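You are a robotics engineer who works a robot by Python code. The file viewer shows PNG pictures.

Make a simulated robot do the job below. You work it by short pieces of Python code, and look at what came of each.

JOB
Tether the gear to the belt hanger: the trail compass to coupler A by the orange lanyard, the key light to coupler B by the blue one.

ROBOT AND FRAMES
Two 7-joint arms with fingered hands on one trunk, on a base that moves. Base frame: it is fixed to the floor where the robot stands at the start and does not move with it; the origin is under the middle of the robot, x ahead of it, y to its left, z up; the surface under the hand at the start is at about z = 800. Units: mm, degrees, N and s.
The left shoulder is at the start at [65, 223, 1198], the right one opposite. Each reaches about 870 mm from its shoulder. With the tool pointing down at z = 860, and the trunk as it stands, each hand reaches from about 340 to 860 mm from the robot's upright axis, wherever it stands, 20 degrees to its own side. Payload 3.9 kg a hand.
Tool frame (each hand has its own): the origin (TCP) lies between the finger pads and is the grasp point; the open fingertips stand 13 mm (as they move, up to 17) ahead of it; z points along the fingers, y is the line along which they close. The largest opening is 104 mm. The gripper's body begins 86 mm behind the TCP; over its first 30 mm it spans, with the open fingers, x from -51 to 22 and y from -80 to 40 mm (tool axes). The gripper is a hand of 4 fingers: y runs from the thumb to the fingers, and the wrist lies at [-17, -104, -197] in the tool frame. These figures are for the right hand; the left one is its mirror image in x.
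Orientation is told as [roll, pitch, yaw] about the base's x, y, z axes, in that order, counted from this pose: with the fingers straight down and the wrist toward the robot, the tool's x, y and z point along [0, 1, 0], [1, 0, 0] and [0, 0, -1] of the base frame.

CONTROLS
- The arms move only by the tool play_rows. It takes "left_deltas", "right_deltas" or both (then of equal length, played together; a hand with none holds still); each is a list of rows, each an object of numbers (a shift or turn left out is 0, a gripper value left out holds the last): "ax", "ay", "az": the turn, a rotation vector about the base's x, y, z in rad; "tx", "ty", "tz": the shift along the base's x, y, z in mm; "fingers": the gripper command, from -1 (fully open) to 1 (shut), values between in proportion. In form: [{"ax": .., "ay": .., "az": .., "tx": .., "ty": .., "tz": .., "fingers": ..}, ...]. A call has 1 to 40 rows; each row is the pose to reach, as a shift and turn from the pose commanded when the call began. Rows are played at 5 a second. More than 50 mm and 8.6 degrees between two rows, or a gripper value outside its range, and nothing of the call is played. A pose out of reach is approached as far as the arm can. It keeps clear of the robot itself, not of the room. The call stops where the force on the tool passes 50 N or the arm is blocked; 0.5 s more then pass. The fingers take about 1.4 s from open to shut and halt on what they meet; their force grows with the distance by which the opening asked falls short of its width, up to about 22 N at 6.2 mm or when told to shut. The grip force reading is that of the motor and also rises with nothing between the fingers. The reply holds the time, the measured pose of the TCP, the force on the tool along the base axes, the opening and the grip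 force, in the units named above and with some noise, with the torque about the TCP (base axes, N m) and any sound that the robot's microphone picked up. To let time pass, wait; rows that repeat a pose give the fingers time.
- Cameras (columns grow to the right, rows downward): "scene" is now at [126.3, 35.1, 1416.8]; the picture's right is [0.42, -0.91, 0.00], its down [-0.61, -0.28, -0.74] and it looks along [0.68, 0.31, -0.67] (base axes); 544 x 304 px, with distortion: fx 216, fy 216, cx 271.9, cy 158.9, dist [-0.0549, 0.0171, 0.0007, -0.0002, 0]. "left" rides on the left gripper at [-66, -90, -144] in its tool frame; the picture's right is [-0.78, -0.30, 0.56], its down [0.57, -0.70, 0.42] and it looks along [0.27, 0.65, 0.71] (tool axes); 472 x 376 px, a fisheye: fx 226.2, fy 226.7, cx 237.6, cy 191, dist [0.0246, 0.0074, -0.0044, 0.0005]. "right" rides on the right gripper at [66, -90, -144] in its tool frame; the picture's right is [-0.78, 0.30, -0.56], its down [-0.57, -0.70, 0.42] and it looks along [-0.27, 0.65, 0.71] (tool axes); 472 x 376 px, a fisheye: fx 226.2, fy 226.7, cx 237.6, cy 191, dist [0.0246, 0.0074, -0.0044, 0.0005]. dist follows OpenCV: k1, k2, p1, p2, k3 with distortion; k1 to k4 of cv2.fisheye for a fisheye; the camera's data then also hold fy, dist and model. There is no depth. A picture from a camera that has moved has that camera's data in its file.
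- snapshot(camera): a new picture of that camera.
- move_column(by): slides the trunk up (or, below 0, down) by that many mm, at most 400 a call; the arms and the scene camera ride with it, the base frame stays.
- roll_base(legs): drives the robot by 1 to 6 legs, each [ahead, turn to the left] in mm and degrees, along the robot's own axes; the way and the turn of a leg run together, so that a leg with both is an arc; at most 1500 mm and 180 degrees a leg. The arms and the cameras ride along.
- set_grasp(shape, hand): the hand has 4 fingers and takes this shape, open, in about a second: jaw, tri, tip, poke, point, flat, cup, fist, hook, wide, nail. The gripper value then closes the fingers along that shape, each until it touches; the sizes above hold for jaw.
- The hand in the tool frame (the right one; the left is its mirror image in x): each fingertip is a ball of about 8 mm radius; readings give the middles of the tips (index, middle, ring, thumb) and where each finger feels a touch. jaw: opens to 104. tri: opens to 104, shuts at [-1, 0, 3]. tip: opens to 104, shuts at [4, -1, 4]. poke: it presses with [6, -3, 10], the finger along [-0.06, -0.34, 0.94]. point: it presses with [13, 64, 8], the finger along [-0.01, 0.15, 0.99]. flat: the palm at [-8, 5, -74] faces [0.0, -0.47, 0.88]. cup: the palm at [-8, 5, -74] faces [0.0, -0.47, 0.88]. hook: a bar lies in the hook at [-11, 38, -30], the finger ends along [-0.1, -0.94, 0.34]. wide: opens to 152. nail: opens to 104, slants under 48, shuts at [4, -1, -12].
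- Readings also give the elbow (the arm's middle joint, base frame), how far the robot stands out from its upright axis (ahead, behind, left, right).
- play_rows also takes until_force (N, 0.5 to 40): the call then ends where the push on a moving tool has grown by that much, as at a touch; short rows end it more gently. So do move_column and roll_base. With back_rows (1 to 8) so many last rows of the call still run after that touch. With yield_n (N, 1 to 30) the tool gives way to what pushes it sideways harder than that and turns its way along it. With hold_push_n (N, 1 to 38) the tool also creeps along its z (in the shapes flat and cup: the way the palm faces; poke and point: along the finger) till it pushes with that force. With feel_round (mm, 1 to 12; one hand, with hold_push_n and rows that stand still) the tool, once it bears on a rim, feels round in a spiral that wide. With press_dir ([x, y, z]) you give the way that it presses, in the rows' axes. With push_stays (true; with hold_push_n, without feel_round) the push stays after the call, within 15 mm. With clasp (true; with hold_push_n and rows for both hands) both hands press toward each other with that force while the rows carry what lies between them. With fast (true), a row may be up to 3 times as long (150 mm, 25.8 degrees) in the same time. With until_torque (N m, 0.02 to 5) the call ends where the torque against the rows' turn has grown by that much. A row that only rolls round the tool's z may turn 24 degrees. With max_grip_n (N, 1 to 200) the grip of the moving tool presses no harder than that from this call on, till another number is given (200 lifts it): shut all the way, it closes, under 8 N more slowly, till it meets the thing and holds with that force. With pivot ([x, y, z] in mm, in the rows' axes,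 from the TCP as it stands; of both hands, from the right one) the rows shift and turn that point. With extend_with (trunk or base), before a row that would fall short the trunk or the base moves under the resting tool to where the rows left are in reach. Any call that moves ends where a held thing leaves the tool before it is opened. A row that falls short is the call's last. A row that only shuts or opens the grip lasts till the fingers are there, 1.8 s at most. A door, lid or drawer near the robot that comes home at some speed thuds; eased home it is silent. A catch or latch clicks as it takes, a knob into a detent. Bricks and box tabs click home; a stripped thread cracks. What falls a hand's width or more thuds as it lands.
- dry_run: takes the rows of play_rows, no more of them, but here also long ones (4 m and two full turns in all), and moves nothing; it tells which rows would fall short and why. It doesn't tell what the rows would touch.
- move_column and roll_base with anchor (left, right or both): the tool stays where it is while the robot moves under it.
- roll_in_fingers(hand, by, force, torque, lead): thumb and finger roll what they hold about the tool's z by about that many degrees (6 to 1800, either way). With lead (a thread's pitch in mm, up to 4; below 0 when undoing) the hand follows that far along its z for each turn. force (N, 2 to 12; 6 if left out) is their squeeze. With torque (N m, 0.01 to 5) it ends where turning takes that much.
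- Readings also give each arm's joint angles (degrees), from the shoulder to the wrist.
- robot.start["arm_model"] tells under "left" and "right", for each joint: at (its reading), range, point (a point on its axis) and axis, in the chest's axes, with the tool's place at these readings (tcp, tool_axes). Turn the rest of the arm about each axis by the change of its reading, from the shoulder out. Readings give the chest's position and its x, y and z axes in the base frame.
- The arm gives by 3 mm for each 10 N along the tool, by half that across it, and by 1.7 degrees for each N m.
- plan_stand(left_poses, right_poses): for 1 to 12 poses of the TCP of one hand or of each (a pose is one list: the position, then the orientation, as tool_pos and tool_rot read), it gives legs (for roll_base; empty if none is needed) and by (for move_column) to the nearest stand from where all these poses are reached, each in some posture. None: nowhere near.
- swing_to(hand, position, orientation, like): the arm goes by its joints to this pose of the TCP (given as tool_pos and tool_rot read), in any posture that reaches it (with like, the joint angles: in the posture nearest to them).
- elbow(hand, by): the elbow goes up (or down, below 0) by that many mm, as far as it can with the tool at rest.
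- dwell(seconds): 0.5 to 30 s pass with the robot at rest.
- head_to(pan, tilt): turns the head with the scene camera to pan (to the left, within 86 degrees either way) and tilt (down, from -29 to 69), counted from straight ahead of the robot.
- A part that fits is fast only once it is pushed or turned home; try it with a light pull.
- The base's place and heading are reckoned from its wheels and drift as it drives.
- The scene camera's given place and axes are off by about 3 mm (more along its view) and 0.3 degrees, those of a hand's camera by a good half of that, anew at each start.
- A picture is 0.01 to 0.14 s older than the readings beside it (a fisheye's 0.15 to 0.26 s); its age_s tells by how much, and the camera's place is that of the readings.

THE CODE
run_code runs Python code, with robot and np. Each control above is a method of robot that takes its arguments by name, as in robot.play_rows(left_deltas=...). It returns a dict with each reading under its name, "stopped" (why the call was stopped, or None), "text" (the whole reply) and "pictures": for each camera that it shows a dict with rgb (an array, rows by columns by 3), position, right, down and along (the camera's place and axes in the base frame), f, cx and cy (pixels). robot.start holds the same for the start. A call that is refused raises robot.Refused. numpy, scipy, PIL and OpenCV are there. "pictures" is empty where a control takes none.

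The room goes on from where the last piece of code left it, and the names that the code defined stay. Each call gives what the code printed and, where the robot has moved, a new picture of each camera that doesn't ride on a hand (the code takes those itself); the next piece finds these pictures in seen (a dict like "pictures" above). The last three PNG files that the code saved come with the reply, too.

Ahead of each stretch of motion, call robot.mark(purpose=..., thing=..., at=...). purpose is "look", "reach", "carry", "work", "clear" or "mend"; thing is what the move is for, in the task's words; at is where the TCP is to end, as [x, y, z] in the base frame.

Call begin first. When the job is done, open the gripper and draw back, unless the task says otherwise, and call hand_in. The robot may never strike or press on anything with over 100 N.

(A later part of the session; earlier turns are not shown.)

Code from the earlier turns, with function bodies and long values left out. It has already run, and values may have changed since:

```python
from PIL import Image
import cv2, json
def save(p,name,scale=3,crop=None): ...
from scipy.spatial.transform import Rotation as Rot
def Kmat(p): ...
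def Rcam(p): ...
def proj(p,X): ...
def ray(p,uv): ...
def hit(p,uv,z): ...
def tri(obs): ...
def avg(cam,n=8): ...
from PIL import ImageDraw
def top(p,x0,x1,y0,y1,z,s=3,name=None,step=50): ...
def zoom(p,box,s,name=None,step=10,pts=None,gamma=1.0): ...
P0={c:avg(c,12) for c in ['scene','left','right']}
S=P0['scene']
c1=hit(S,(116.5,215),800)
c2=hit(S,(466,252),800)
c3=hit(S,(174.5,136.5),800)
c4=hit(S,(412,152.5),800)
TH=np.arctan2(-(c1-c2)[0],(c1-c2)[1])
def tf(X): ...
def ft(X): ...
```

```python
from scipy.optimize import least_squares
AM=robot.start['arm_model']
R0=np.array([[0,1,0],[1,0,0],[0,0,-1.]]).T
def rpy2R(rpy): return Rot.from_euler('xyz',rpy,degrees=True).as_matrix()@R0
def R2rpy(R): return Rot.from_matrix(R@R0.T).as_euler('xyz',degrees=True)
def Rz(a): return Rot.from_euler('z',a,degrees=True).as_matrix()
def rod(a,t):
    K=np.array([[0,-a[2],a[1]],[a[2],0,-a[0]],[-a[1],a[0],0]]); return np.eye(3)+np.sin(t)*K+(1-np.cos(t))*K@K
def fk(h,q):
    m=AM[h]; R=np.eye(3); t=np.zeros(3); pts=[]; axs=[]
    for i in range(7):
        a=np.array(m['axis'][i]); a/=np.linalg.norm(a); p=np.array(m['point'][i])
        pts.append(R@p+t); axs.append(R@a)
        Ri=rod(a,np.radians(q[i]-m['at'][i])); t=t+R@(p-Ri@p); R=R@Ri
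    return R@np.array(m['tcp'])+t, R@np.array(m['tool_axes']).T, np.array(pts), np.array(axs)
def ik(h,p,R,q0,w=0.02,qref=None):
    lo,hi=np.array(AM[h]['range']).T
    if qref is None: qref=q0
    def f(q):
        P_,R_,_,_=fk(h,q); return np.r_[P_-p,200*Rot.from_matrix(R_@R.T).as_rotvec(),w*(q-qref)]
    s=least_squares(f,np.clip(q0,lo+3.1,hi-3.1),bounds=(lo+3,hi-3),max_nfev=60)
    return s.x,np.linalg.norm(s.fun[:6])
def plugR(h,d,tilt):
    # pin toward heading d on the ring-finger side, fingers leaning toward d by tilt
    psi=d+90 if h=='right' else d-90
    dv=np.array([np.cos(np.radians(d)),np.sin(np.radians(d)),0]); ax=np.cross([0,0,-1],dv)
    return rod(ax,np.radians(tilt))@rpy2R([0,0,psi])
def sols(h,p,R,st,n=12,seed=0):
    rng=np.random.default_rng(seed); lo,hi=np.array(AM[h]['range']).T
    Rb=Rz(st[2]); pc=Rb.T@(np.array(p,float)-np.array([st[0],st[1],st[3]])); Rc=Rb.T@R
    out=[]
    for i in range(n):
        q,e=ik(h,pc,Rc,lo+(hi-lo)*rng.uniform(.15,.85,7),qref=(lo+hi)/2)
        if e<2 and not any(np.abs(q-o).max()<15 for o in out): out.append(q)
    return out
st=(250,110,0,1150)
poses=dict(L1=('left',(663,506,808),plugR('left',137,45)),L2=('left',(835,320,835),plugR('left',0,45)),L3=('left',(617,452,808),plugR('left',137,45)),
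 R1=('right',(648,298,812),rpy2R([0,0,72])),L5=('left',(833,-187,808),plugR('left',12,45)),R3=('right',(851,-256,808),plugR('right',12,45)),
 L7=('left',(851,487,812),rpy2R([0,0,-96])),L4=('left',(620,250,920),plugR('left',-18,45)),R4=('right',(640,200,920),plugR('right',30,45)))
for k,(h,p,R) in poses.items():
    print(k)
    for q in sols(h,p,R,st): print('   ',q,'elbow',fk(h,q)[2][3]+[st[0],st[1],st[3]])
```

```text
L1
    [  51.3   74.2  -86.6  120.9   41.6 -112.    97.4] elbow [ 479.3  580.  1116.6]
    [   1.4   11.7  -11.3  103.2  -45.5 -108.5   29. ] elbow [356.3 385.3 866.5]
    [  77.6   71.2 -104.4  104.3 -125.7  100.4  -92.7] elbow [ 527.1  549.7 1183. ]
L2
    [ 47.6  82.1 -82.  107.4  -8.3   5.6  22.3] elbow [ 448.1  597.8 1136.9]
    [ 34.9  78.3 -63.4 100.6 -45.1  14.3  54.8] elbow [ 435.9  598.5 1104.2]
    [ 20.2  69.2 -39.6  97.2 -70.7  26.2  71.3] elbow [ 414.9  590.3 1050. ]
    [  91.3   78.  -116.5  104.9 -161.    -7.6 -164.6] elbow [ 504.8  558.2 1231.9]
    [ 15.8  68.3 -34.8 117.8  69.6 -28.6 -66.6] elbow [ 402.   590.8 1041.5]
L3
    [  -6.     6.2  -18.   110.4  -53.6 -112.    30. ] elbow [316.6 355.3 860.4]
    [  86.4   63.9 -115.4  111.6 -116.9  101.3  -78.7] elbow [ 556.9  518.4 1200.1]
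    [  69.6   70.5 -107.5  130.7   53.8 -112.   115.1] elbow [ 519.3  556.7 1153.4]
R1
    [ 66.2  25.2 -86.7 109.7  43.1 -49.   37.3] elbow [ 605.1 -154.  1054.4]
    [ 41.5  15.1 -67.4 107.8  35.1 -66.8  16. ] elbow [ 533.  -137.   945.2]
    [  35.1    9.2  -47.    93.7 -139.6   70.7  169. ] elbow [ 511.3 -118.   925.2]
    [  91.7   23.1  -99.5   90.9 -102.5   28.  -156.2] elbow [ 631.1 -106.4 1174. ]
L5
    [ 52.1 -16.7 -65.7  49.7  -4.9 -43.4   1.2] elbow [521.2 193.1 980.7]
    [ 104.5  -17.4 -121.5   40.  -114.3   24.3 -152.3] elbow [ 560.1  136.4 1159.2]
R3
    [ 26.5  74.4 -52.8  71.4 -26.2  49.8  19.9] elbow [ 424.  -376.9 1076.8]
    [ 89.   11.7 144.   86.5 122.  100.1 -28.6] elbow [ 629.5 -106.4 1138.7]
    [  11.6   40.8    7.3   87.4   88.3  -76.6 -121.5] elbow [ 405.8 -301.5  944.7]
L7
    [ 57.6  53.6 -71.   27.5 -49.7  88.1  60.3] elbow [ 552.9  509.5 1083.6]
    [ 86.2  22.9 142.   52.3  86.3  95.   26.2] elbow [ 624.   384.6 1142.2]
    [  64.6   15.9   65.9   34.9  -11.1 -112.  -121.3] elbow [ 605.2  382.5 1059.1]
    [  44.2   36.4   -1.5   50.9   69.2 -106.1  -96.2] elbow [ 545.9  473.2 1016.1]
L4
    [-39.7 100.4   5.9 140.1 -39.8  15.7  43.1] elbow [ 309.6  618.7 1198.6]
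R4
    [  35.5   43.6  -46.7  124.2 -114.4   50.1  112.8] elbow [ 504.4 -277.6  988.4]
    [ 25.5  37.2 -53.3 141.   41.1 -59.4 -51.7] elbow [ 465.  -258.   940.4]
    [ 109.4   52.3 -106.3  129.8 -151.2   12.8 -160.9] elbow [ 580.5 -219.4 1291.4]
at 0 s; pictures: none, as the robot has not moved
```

```python
def margin(h,p,R,st,q0):
    lo,hi=np.array(AM[h]['range']).T; mid=(lo+hi)/2; half=(hi-lo)/2
    Rb=Rz(st[2]); pc=Rb.T@(np.array(p,float)-np.array([st[0],st[1],st[3]])); Rc=Rb.T@R
    def f(q):
        P_,R_,pts,_=fk(h,q); return np.r_[P_-pc,200*Rot.from_matrix(R_@Rc.T).as_rotvec(),3*((q-mid)/half)**4]
    s=least_squares(f,q0,bounds=(lo,hi),max_nfev=80)
    return s.x,np.linalg.norm(s.fun[:6]),np.min(np.minimum(s.x-lo,hi-s.x))
qa=np.array([20,40,-30,100,0,-100,50.])
for st in [(250,110,0,1197),(250,110,25,1197),(200,110,40,1197),(230,200,20,1197),(230,200,40,1197),(230,200,20,1280),(250,300,20,1197),(150,150,30,1197)]:
    print(st)
    for k,h,p,R,q0 in [('L1','left',(663,506,808),plugR('left',137,40),qa),('L3','left',(617,452,808),plugR('left',137,40),qa),('L2','left',(835,320,835),plugR('left',0,40),np.array([16,68,-35,118,70,-29,-67.])),('R1','right',(648,298,812),rpy2R([0,0,72]),np.array([41,15,-67,108,35,-67,16.]))]:
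        q,e,m=margin(h,p,R,st,q0); print('  ',k,q,round(e,1),round(m))
```

```text
(250, 110, 0, 1197)
   L1 [  66.9   72.1 -110.2  118.6   45.6  -97.6  109.3] 0.0 17
   L3 [  74.1   66.7 -119.   127.4   51.3 -101.   122.3] 0.0 14
   L2 [ 11.7  55.2 -28.  110.8  70.1 -39.8 -75.4] 0.0 33
   R1 [ 48.   19.1 -78.1 103.6  35.7 -54.7  23.4] 0.0 40
(250, 110, 25, 1197)
   L1 [ 17.2  -2.7 -27.6  78.1 -46.6 -96.3  35.9] 0.0 19
   L3 [  6.4  -6.2 -32.8  87.4 -54.5 -99.5  35.6] 0.0 16
   L2 [ 45.4  31.1 -54.9  88.1  77.2 -41.9 -83.6] 0.0 54
   R1 [ 15.4  33.4 -52.3 121.5  21.1 -65.5  19.2] 0.0 23
(200, 110, 40, 1197)
   L1 [  77.     5.1 -104.6   60.7   46.6  -90.2   79.3] 0.0 25
   L3 [  87.9    6.3 -114.8   79.4   60.3  -91.8   95.4] 0.0 23
   L2 [  70.    -4.7  -59.    36.2  102.7  -46.2 -114.3] 0.1 18
   R1 [ -3.6  32.9 -27.4 125.7  23.1 -67.5   7.9] 0.0 18
(230, 200, 20, 1197)
   L1 [  16.8   -8.1  -30.5   75.7  -50.  -103.    41.7] 0.0 12
   L3 [   6.9  -11.9  -36.7   82.4  -57.4 -106.4   42.4] 0.1 9
   L2 [ 46.6  28.  -60.4  89.2  63.7 -37.  -66.7] 0.0 51
   R1 [  1.8  30.  -38.1 126.5  26.8 -69.6  -2.2] 0.0 17
(230, 200, 40, 1197)
   L1 [  87.6   -0.5 -113.7   72.8   62.4  -93.2   94.3] 0.0 22
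   L3 [  95.5   -3.5 -116.9   84.8   72.2  -93.8  106.5] 0.0 20
   L2 [ 68.4   1.8 -75.5  61.9  92.5 -32.1 -86.8] 0.0 25
   R1 [-25.4  15.3 -13.9 137.7  20.3 -73.9 -16.5] 0.1 6
(230, 200, 20, 1280)
   L1 [ 19.2  -3.7 -37.6  63.  -40.1 -97.7  55.5] 0.0 17
   L3 [   9.1   -7.8  -40.7   70.1  -48.6 -101.3   55.7] 0.0 14
   L2 [ 45.2  22.8 -65.5  76.7  69.5 -28.3 -77.1] 0.0 46
   R1 [  8.7  40.6 -52.8 115.4  25.5 -49.5   8.3] 0.0 29
(250, 300, 20, 1197)
   L1 [  14.8  -14.9  -40.5   72.7  -51.7 -110.8   49. ] 0.1 4
   L3 [   5.2  -18.9  -47.2   75.9  -58.7 -113.7   51. ] 0.1 1
   L2 [ 50.   20.1 -70.2  89.3  45.9 -34.2 -45.1] 0.0 43
   R1 [-20.1  19.2 -19.5 136.9  29.2 -78.1 -26.8] 0.1 7
(150, 150, 30, 1197)
   L1 [  77.4    6.9 -105.6   56.5   52.6  -91.2   81.6] 0.0 24
   L3 [  87.4    7.7 -115.2   74.6   66.1  -92.6   96.8] 0.0 22
   L2 [  70.5   -3.6  -53.3   29.5   99.2  -44.5 -113.3] 0.2 19
   R1 [ 15.   48.1 -40.7 118.3  38.4 -56.5  11.9] 0.0 26
at 0 s; pictures: none, as the robot has not moved
```

```python
last={}
def rd(r,keys=('tool_pos','tool_rot','wrist_force','finger_gap','grasp_force','joint angles'),hands=('left','right')):
    last.update({k:v for k,v in r.items() if k not in('pictures',)})
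    print('stopped:',r['stopped'],'t',r.get('time'))
    for h in hands: print(' ',h,{k:r.get(h+'_'+k) for k in keys})
    for ln in r['text'].split('\n'):
        if not any(ln.startswith(s) for s in ('left_','right_','time','trunk travel','stands out','chest','head pan','robot x')): print('  >',ln)
robot.mark(purpose='reach',thing='orange lanyard',at=[478,682,900])
r=robot.roll_base(legs=[[0,43],[255,0]]); rd(r); print(r['robot x, y, heading'],r['chest position'])
r=robot.set_grasp(shape='tip',hand='left'); print(r['text'])
r=robot.head_to(pan=4,tilt=52); rd(r)
P1={c:avg(c,10) for c in ['scene','left','right']}
zoom(P1['scene'],(0,0,544,304),3,'a.png',step=20,gamma=0.8)
zoom(P1['left'],(0,0,472,376),3,'b.png',step=20,gamma=0.8)
zoom(P1['right'],(0,0,472,376),3,'c.png',step=20,gamma=0.8)
```

```text
stopped: None t 4.5
  left {'tool_pos': [205.6, 787.7, 1148.3], 'tool_rot': [0.0, 0.0, 41.8], 'wrist_force': [-0.6, 0.5, 0.3], 'finger_gap': 103.8, 'grasp_force': 0.1, 'joint angles': [-15.1, 70.9, 48.3, 129.3, 80.8, -92.7, 21.2]}
  right {'tool_pos': [527.7, 601.3, 1048.8], 'tool_rot': [-0.1, 0.0, 41.9], 'wrist_force': [-0.2, -0.3, 0.0], 'finger_gap': 103.5, 'grasp_force': 0.0, 'joint angles': [92.2, 33.1, -69.7, 91.3, -119.3, 85.6, -102.7]}
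[189.7, 174.4, 41.8] [191.5, 174.4, 1197.5]
time: 5.3
left_tool_pos: [206.4, 789.4, 1146.4]
left_tool_rot: [0.0, 0.0, 41.8]
left_wrist_force: [0.4, -0.5, 0.5]
left_moment: [0.01, 0.02, -0.01]
left_finger_gap: 98.4
left_grasp_force: 0.1
left_shape: tip
left_fingertips: [[-12.1, 57.8, 3.3], [11.3, -2.9, -44.3], [29.7, -6.7, -50.9], [-0.2, -60.1, 1.0]]
left_joint angles: [-15.1, 70.8, 48.3, 129.3, 80.8, -92.7, 21.2]
left_elbow: [-113.8, 576.4, 1124.6]
right_tool_pos: [528.0, 602.2, 1047.5]
right_tool_rot: [-0.1, 0.0, 41.9]
right_wrist_force: [0.2, -0.1, 0.6]
right_moment: [-0.01, -0.01, 0.01]
right_finger_gap: 103.5
right_grasp_force: 0.0
right_shape: jaw
right_fingertips: [[13.1, 58.8, 2.8], [-11.1, 59.6, 3.9], [-35.4, 59.6, 0.2], [0.5, -59.8, 0.2]]
right_joint angles: [92.2, 33.1, -69.7, 91.3, -119.3, 85.6, -102.7]
right_elbow: [645.2, 230.7, 1252.8]
trunk travel left (down, up): [-650.0, 290.0]
robot x, y, heading: [189.7, 174.4, 41.7]
stands out: [614.0, 240.0, 572.0, 319.0]
chest position: [191.5, 174.4, 1197.2]
chest axes: [[0.7449, 0.6671, -0.0003], [-0.6671, 0.7449, -0.0002], [0.0001, 0.0003, 1.0]]
head pan, tilt: [24.6, 41.9]
stopped: None t 6.6
  left {'tool_pos': [206.3, 789.4, 1146.4], 'tool_rot': [0.0, 0.0, 41.8], 'wrist_force': [0.7, -0.3, 0.5], 'finger_gap': 98.2, 'grasp_force': 0.0, 'joint angles': [-15.1, 70.8, 48.3, 129.3, 80.8, -92.7, 21.2]}
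  right {'tool_pos': [527.9, 602.1, 1047.6], 'tool_rot': [-0.1, 0.0, 41.9], 'wrist_force': [-0.3, 0.1, 0.8], 'finger_gap': 103.5, 'grasp_force': 0.1, 'joint angles': [92.2, 33.1, -69.7, 91.3, -119.3, 85.6, -102.7]}
at 7 s; pictures: scene, a.png, b.png, c.png
```

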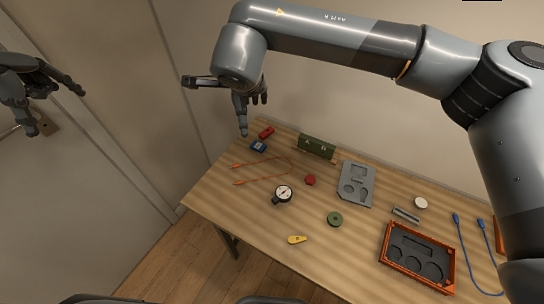

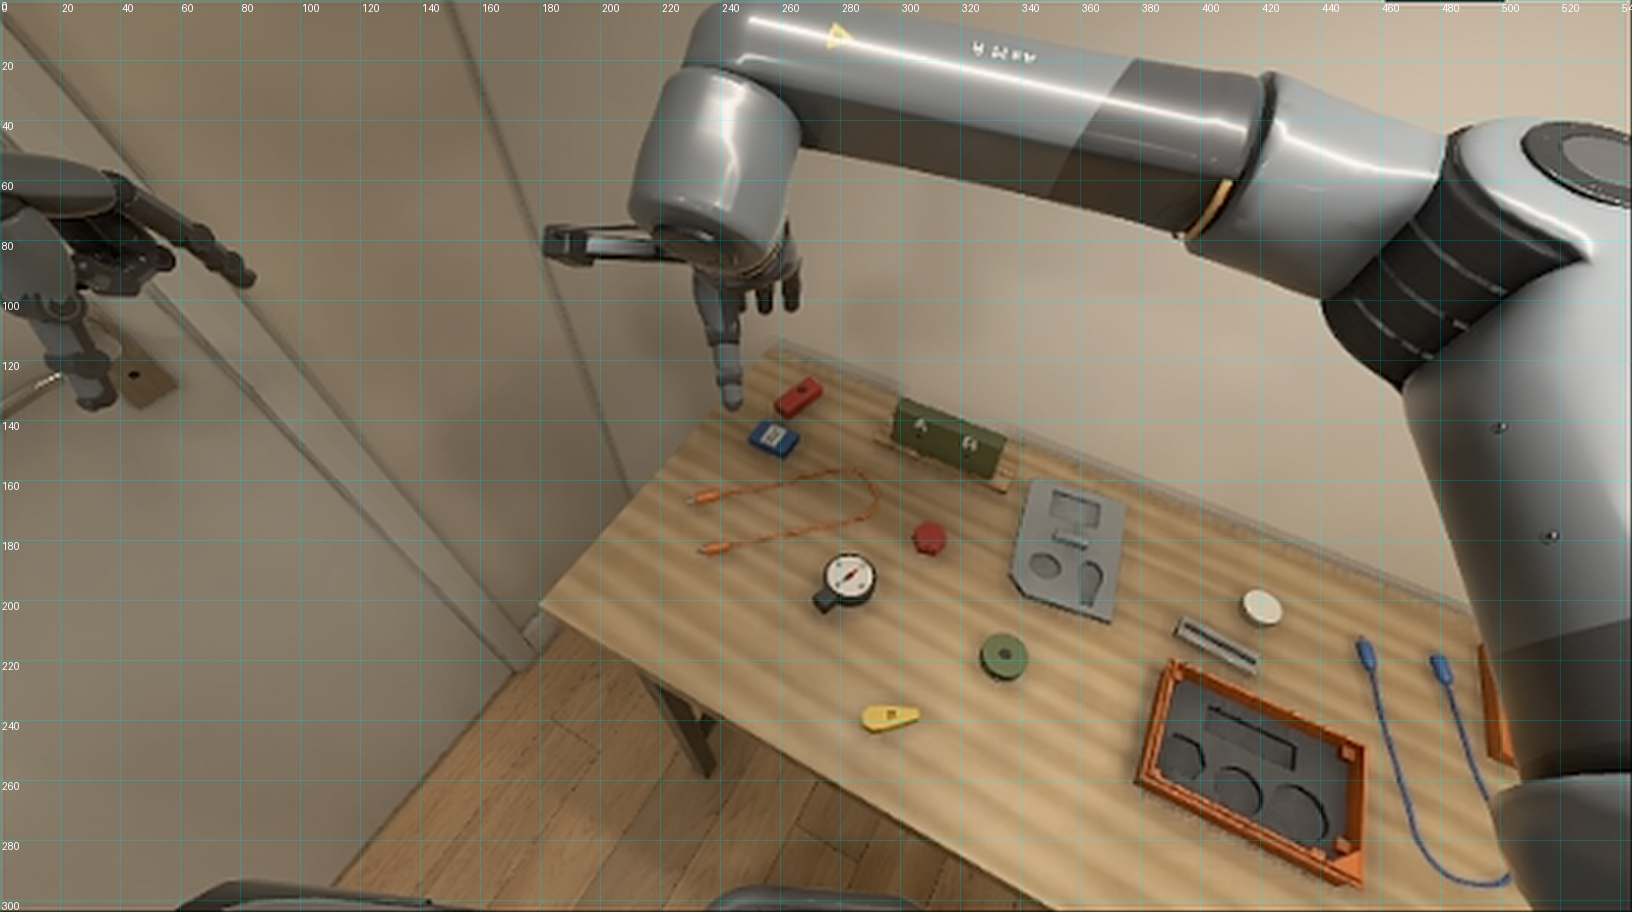

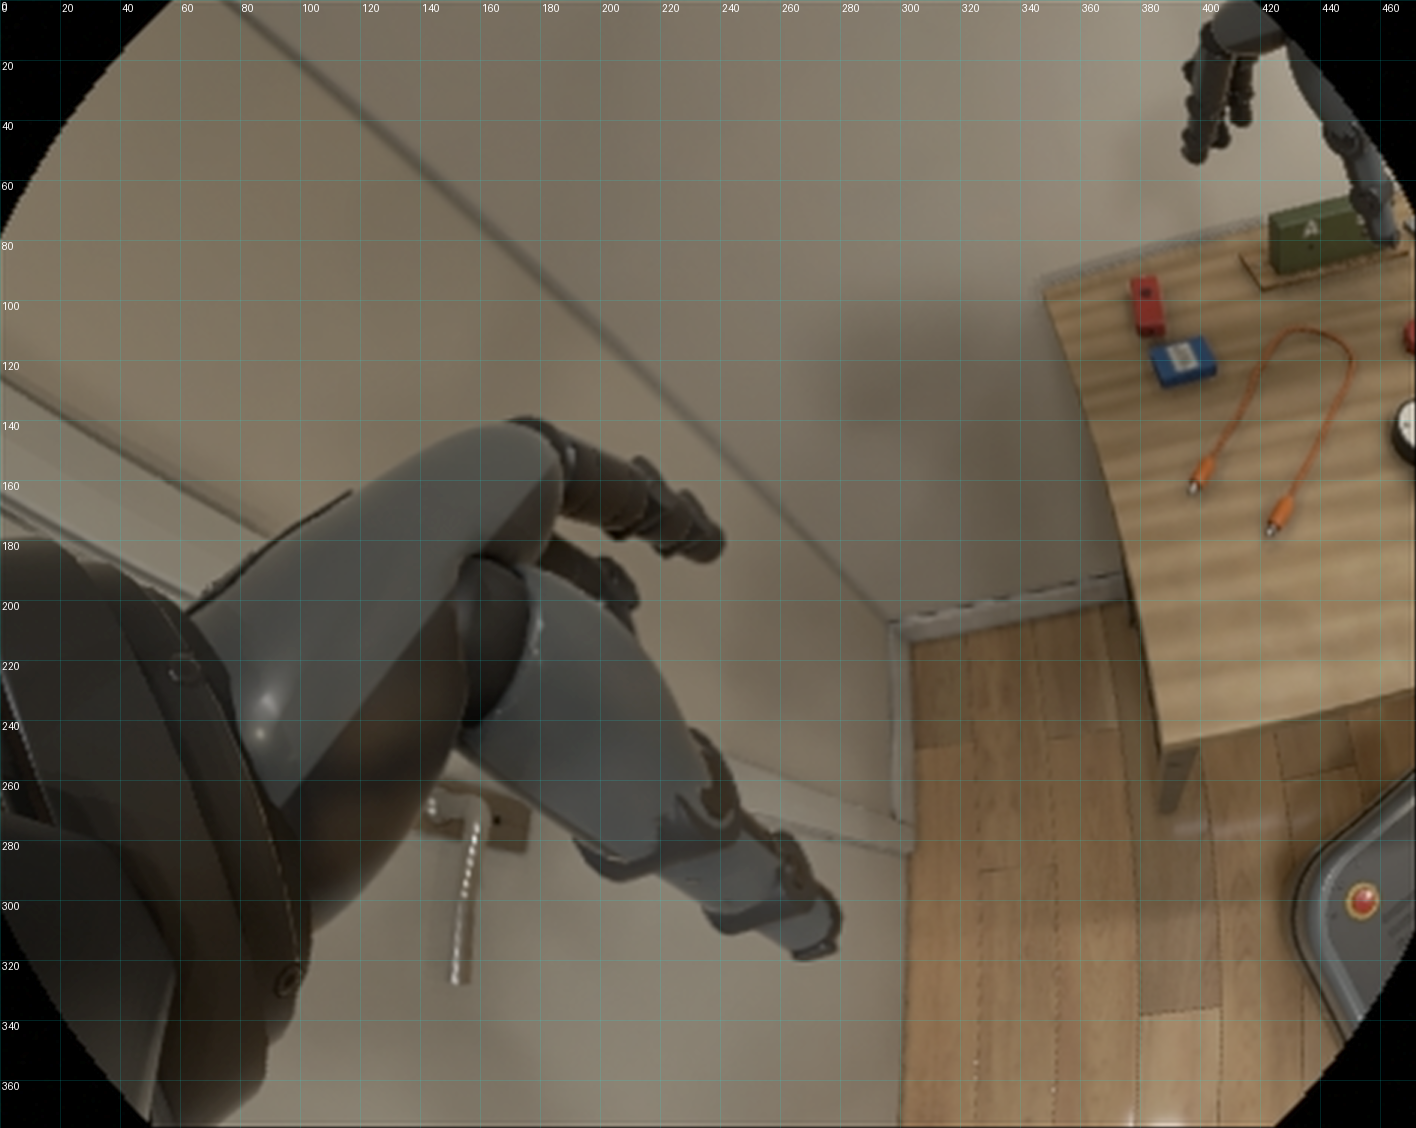

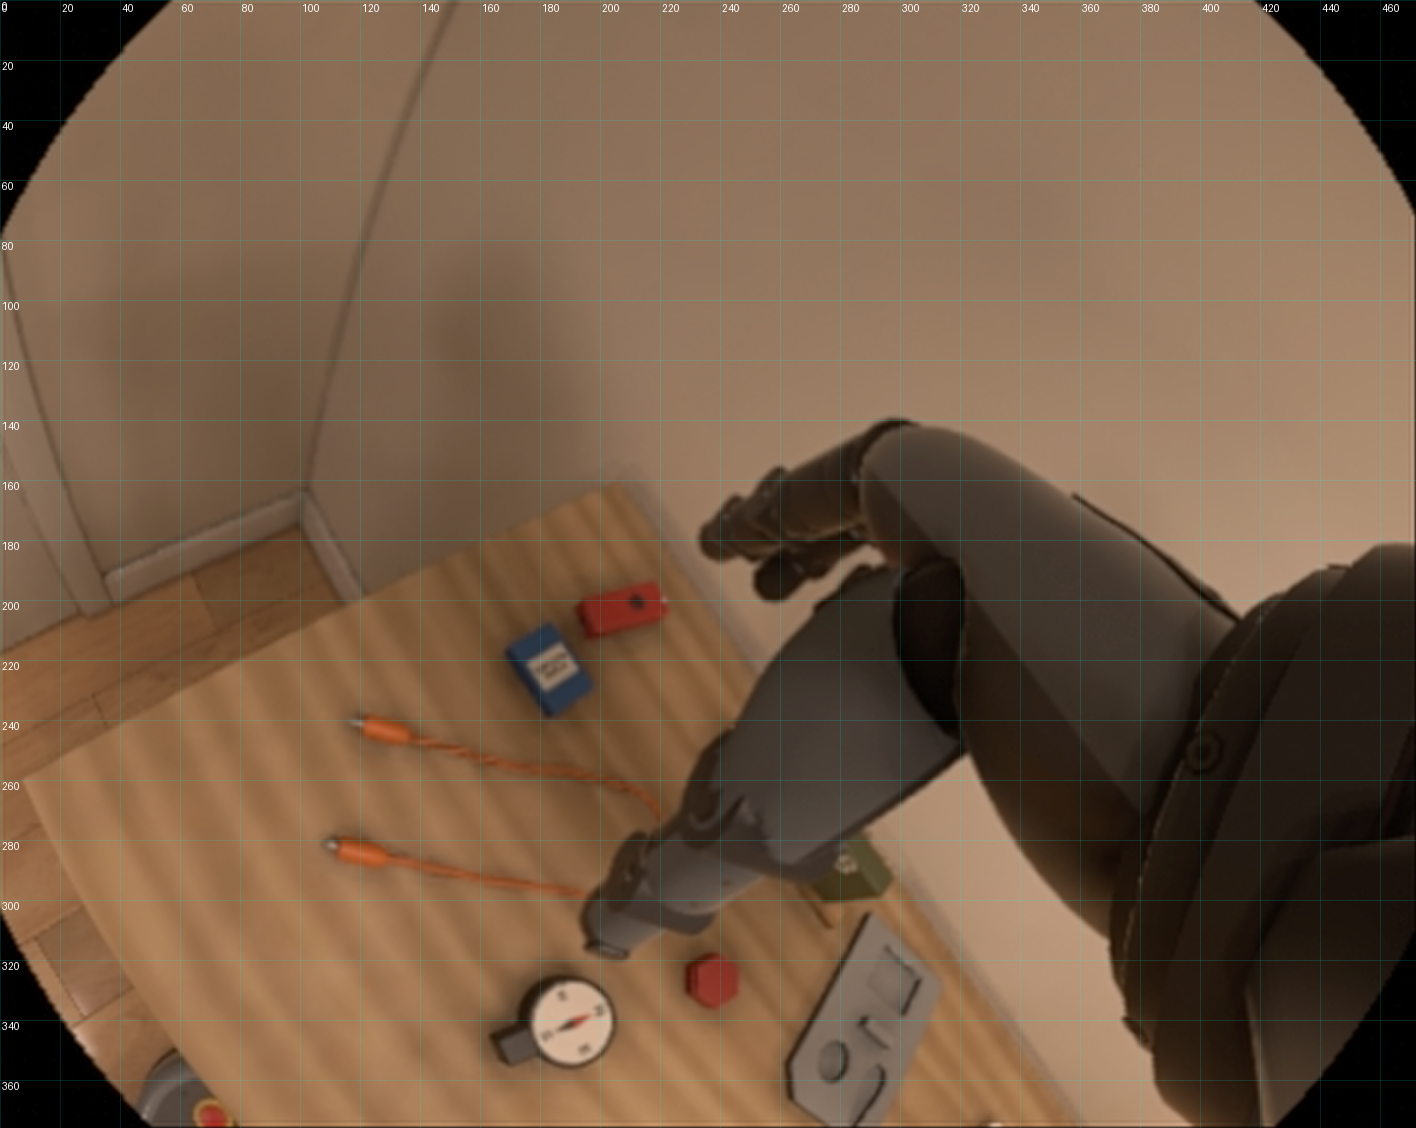

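```python
P1={c:avg(c,24) for c in ['scene','left','right']}
zoom(P1['right'],(100,228,160,296),18,'a.png',step=5)
zoom(P1['left'],(365,65,472,185),10,'b.png',step=5,gamma=0.7)
zoom(P1['scene'],(220,120,345,210),12,'c.png',step=5,gamma=0.8)
```

```text
at 7 s; pictures: a.png, b.png, c.png
```

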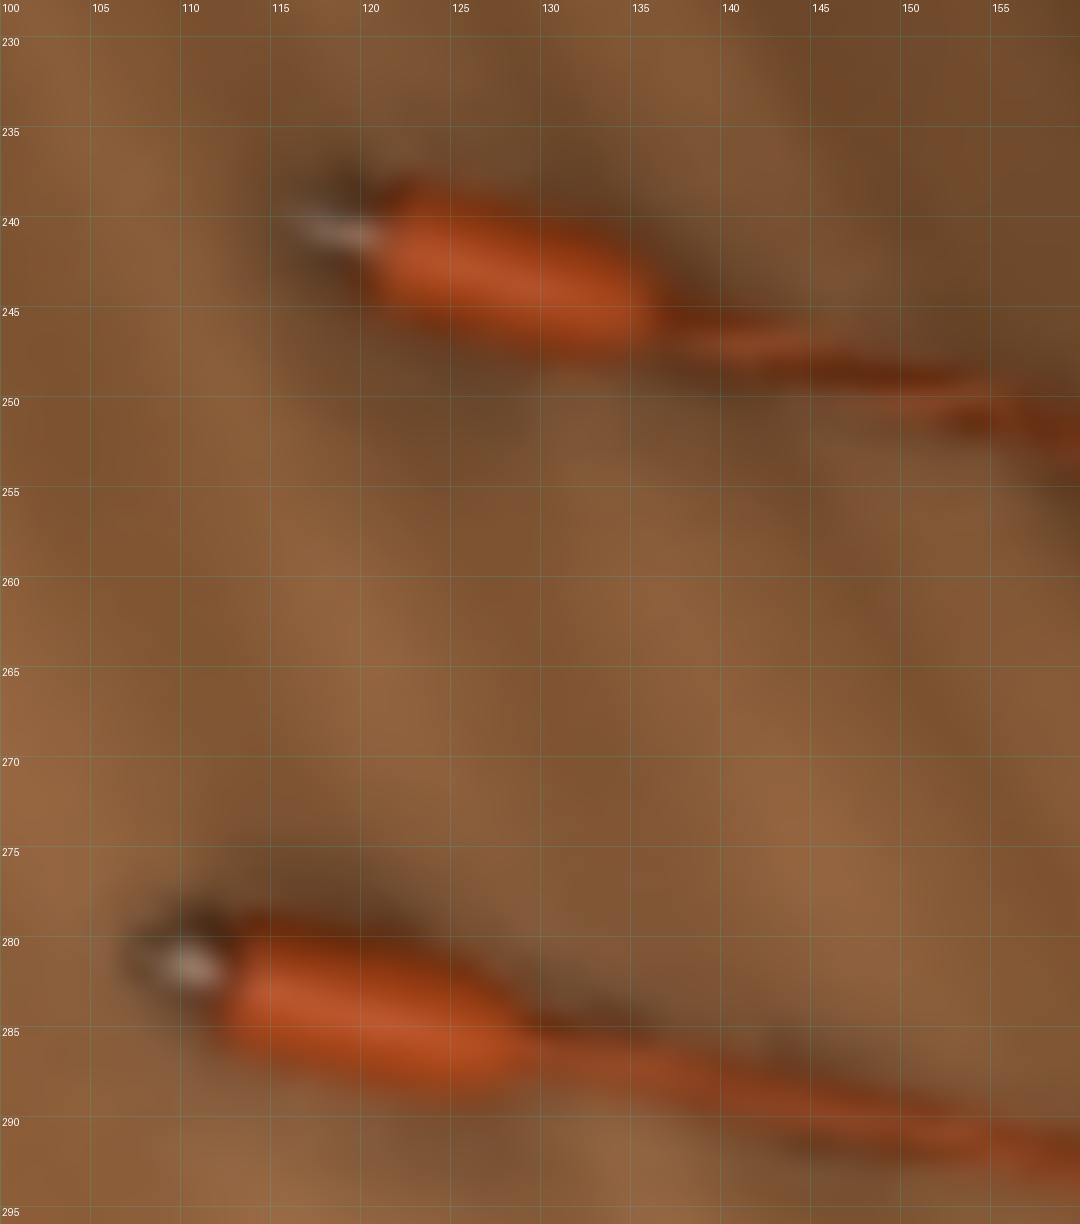

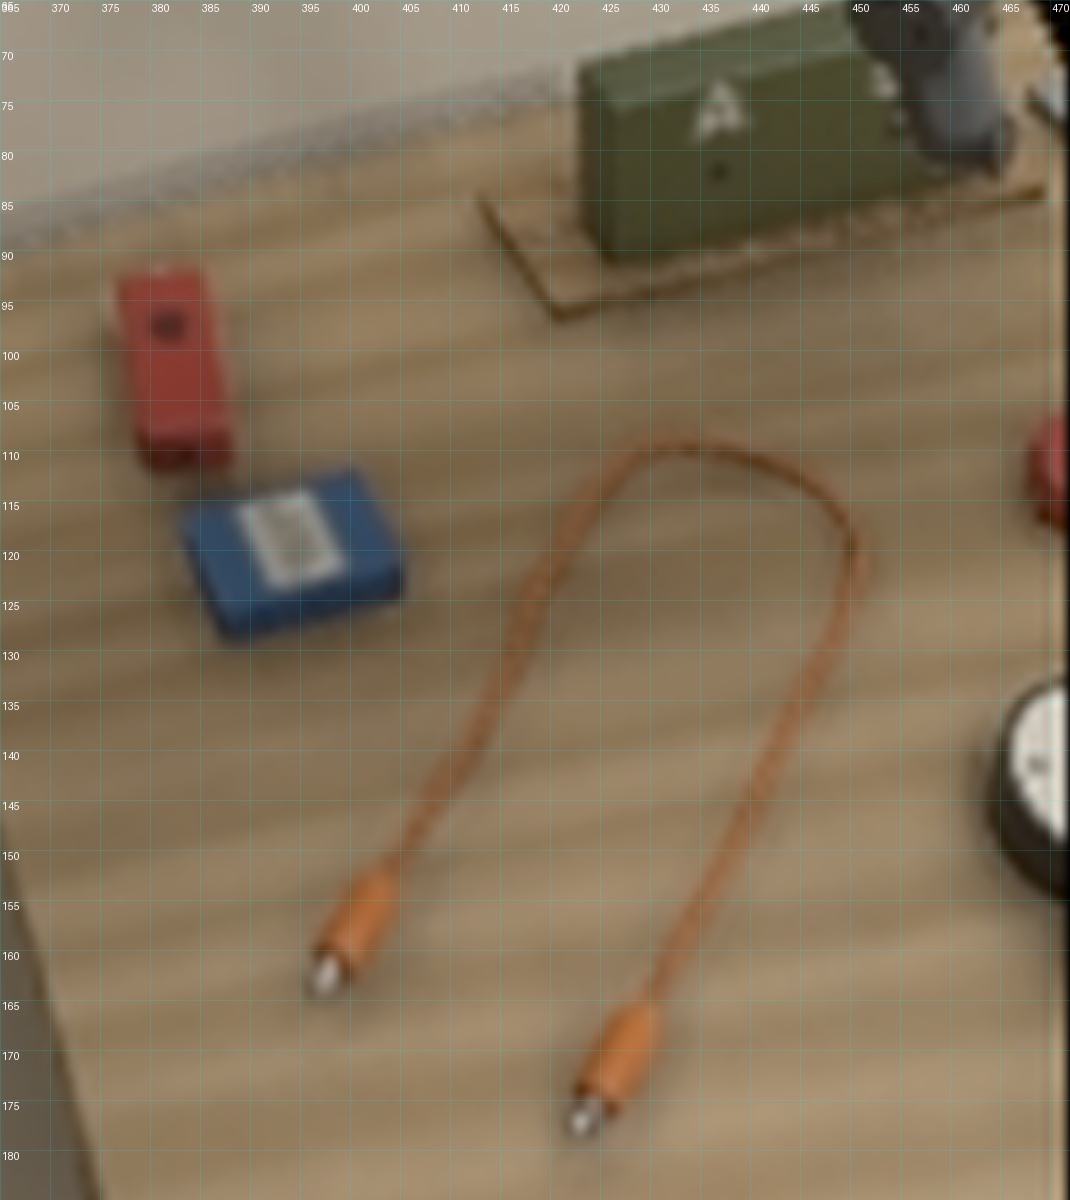

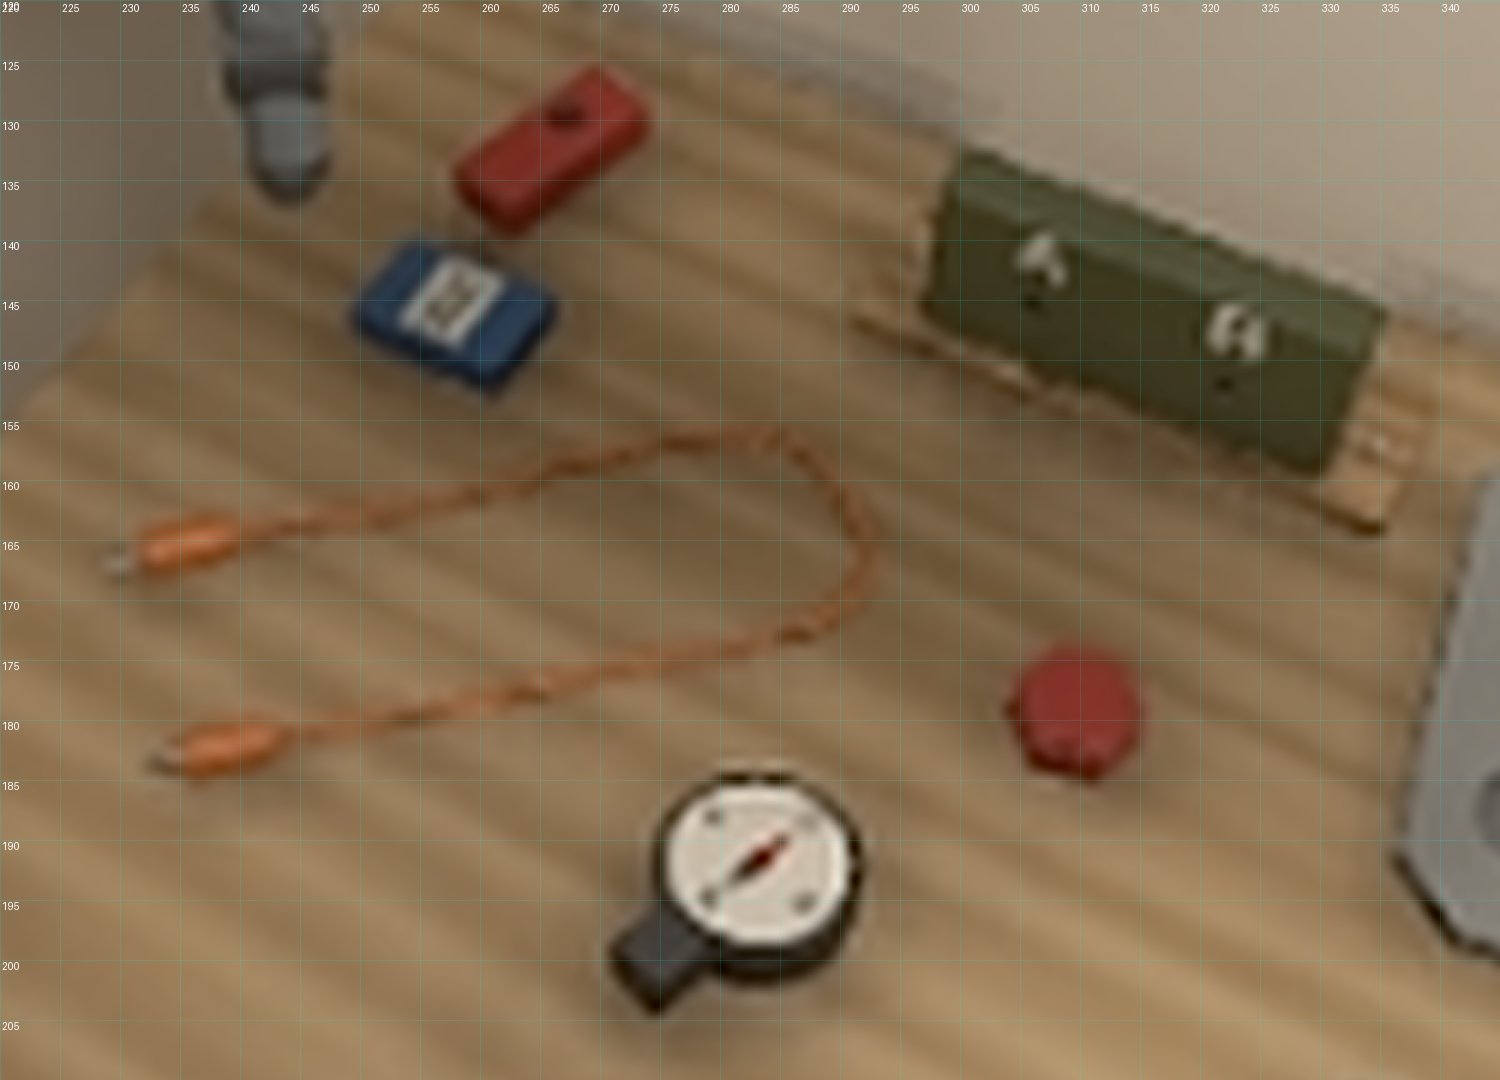

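```python
S,L,Rr=P1['scene'],P1['left'],P1['right']
def T(name,obs):
    X,e=tri(obs); print(name,X,np.round(e,2).tolist()); return X
o1=T('far plug',[(S,(235.3,165.3)),(L,(400.6,157.2)),(Rr,(128.7,243.5))])
o2=T('near plug',[(S,(238.4,182.2)),(L,(426.5,170.7)),(Rr,(120.9,284.4))])
for uv in [(115.5,240.2),(121.2,241.7),(136.7,245.6),(128,239.4),(126.2,246.9),(106.7,281),(112.8,282.5),(129.3,286.2),(120.5,280.2),(119,288.1)]: print(uv,hit(Rr,uv,806.5))
T('A letter',[(S,(306.7,141.9)),(L,(437,76.3))])
T('A hole',[(S,(305.8,145.3)),(L,(436.9,82.2))])
T('light button',[(S,(267,129.6)),(L,(381.8,97.6)),(Rr,(212.3,200.6))])
T('compass',[(S,(283.2,191.7)),(Rr,(190.8,340.9))])
top(Rr,420,730,440,780,807,4,'a.png',step=20)
top(S,420,780,420,780,807,4,'b.png',step=20)
zoom(Rr,(155,315,215,365),18,'c.png',step=5,gamma=0.6)
```

```text
far plug [496.6 663.4 806. ] [[0.16, 0.08], [0.09, -0.18], [-0.45, -0.32]]
near plug [462.1 602.4 806.3] [[0.31, -0.0], [0.2, -0.14], [-0.8, -0.47]]
(115.5, 240.2) [476.5 673.3 806.5]
(121.2, 241.7) [485.3 668.6 806.5]
(136.7, 245.6) [509.7 655.7 806.5]
(128, 239.4) [498.  669.7 806.5]
(126.2, 246.9) [491.2 658.  806.5]
(106.7, 281) [442.6 612.8 806.5]
(112.8, 282.5) [451.4 607.9 806.5]
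(129.3, 286.2) [475.4 594.6 806.5]
(120.5, 280.2) [464.7 607.9 806.5]
(119, 288.1) [458.1 596.6 806.5]
A letter [717.2 539.3 854.6] [[-0.02, 0.08], [-0.05, -0.1]]
A hole [716.  539.7 836.4] [[-0.09, 0.32], [-0.18, -0.4]]
light button [683.  703.  820.8] [[0.0, 0.26], [-0.11, -0.39], [-0.19, -0.1]]
compass [534.5 473.4 818.8] [[-0.17, 0.14], [0.39, -0.09]]
at 7 s; pictures: a.png, b.png, c.png
```

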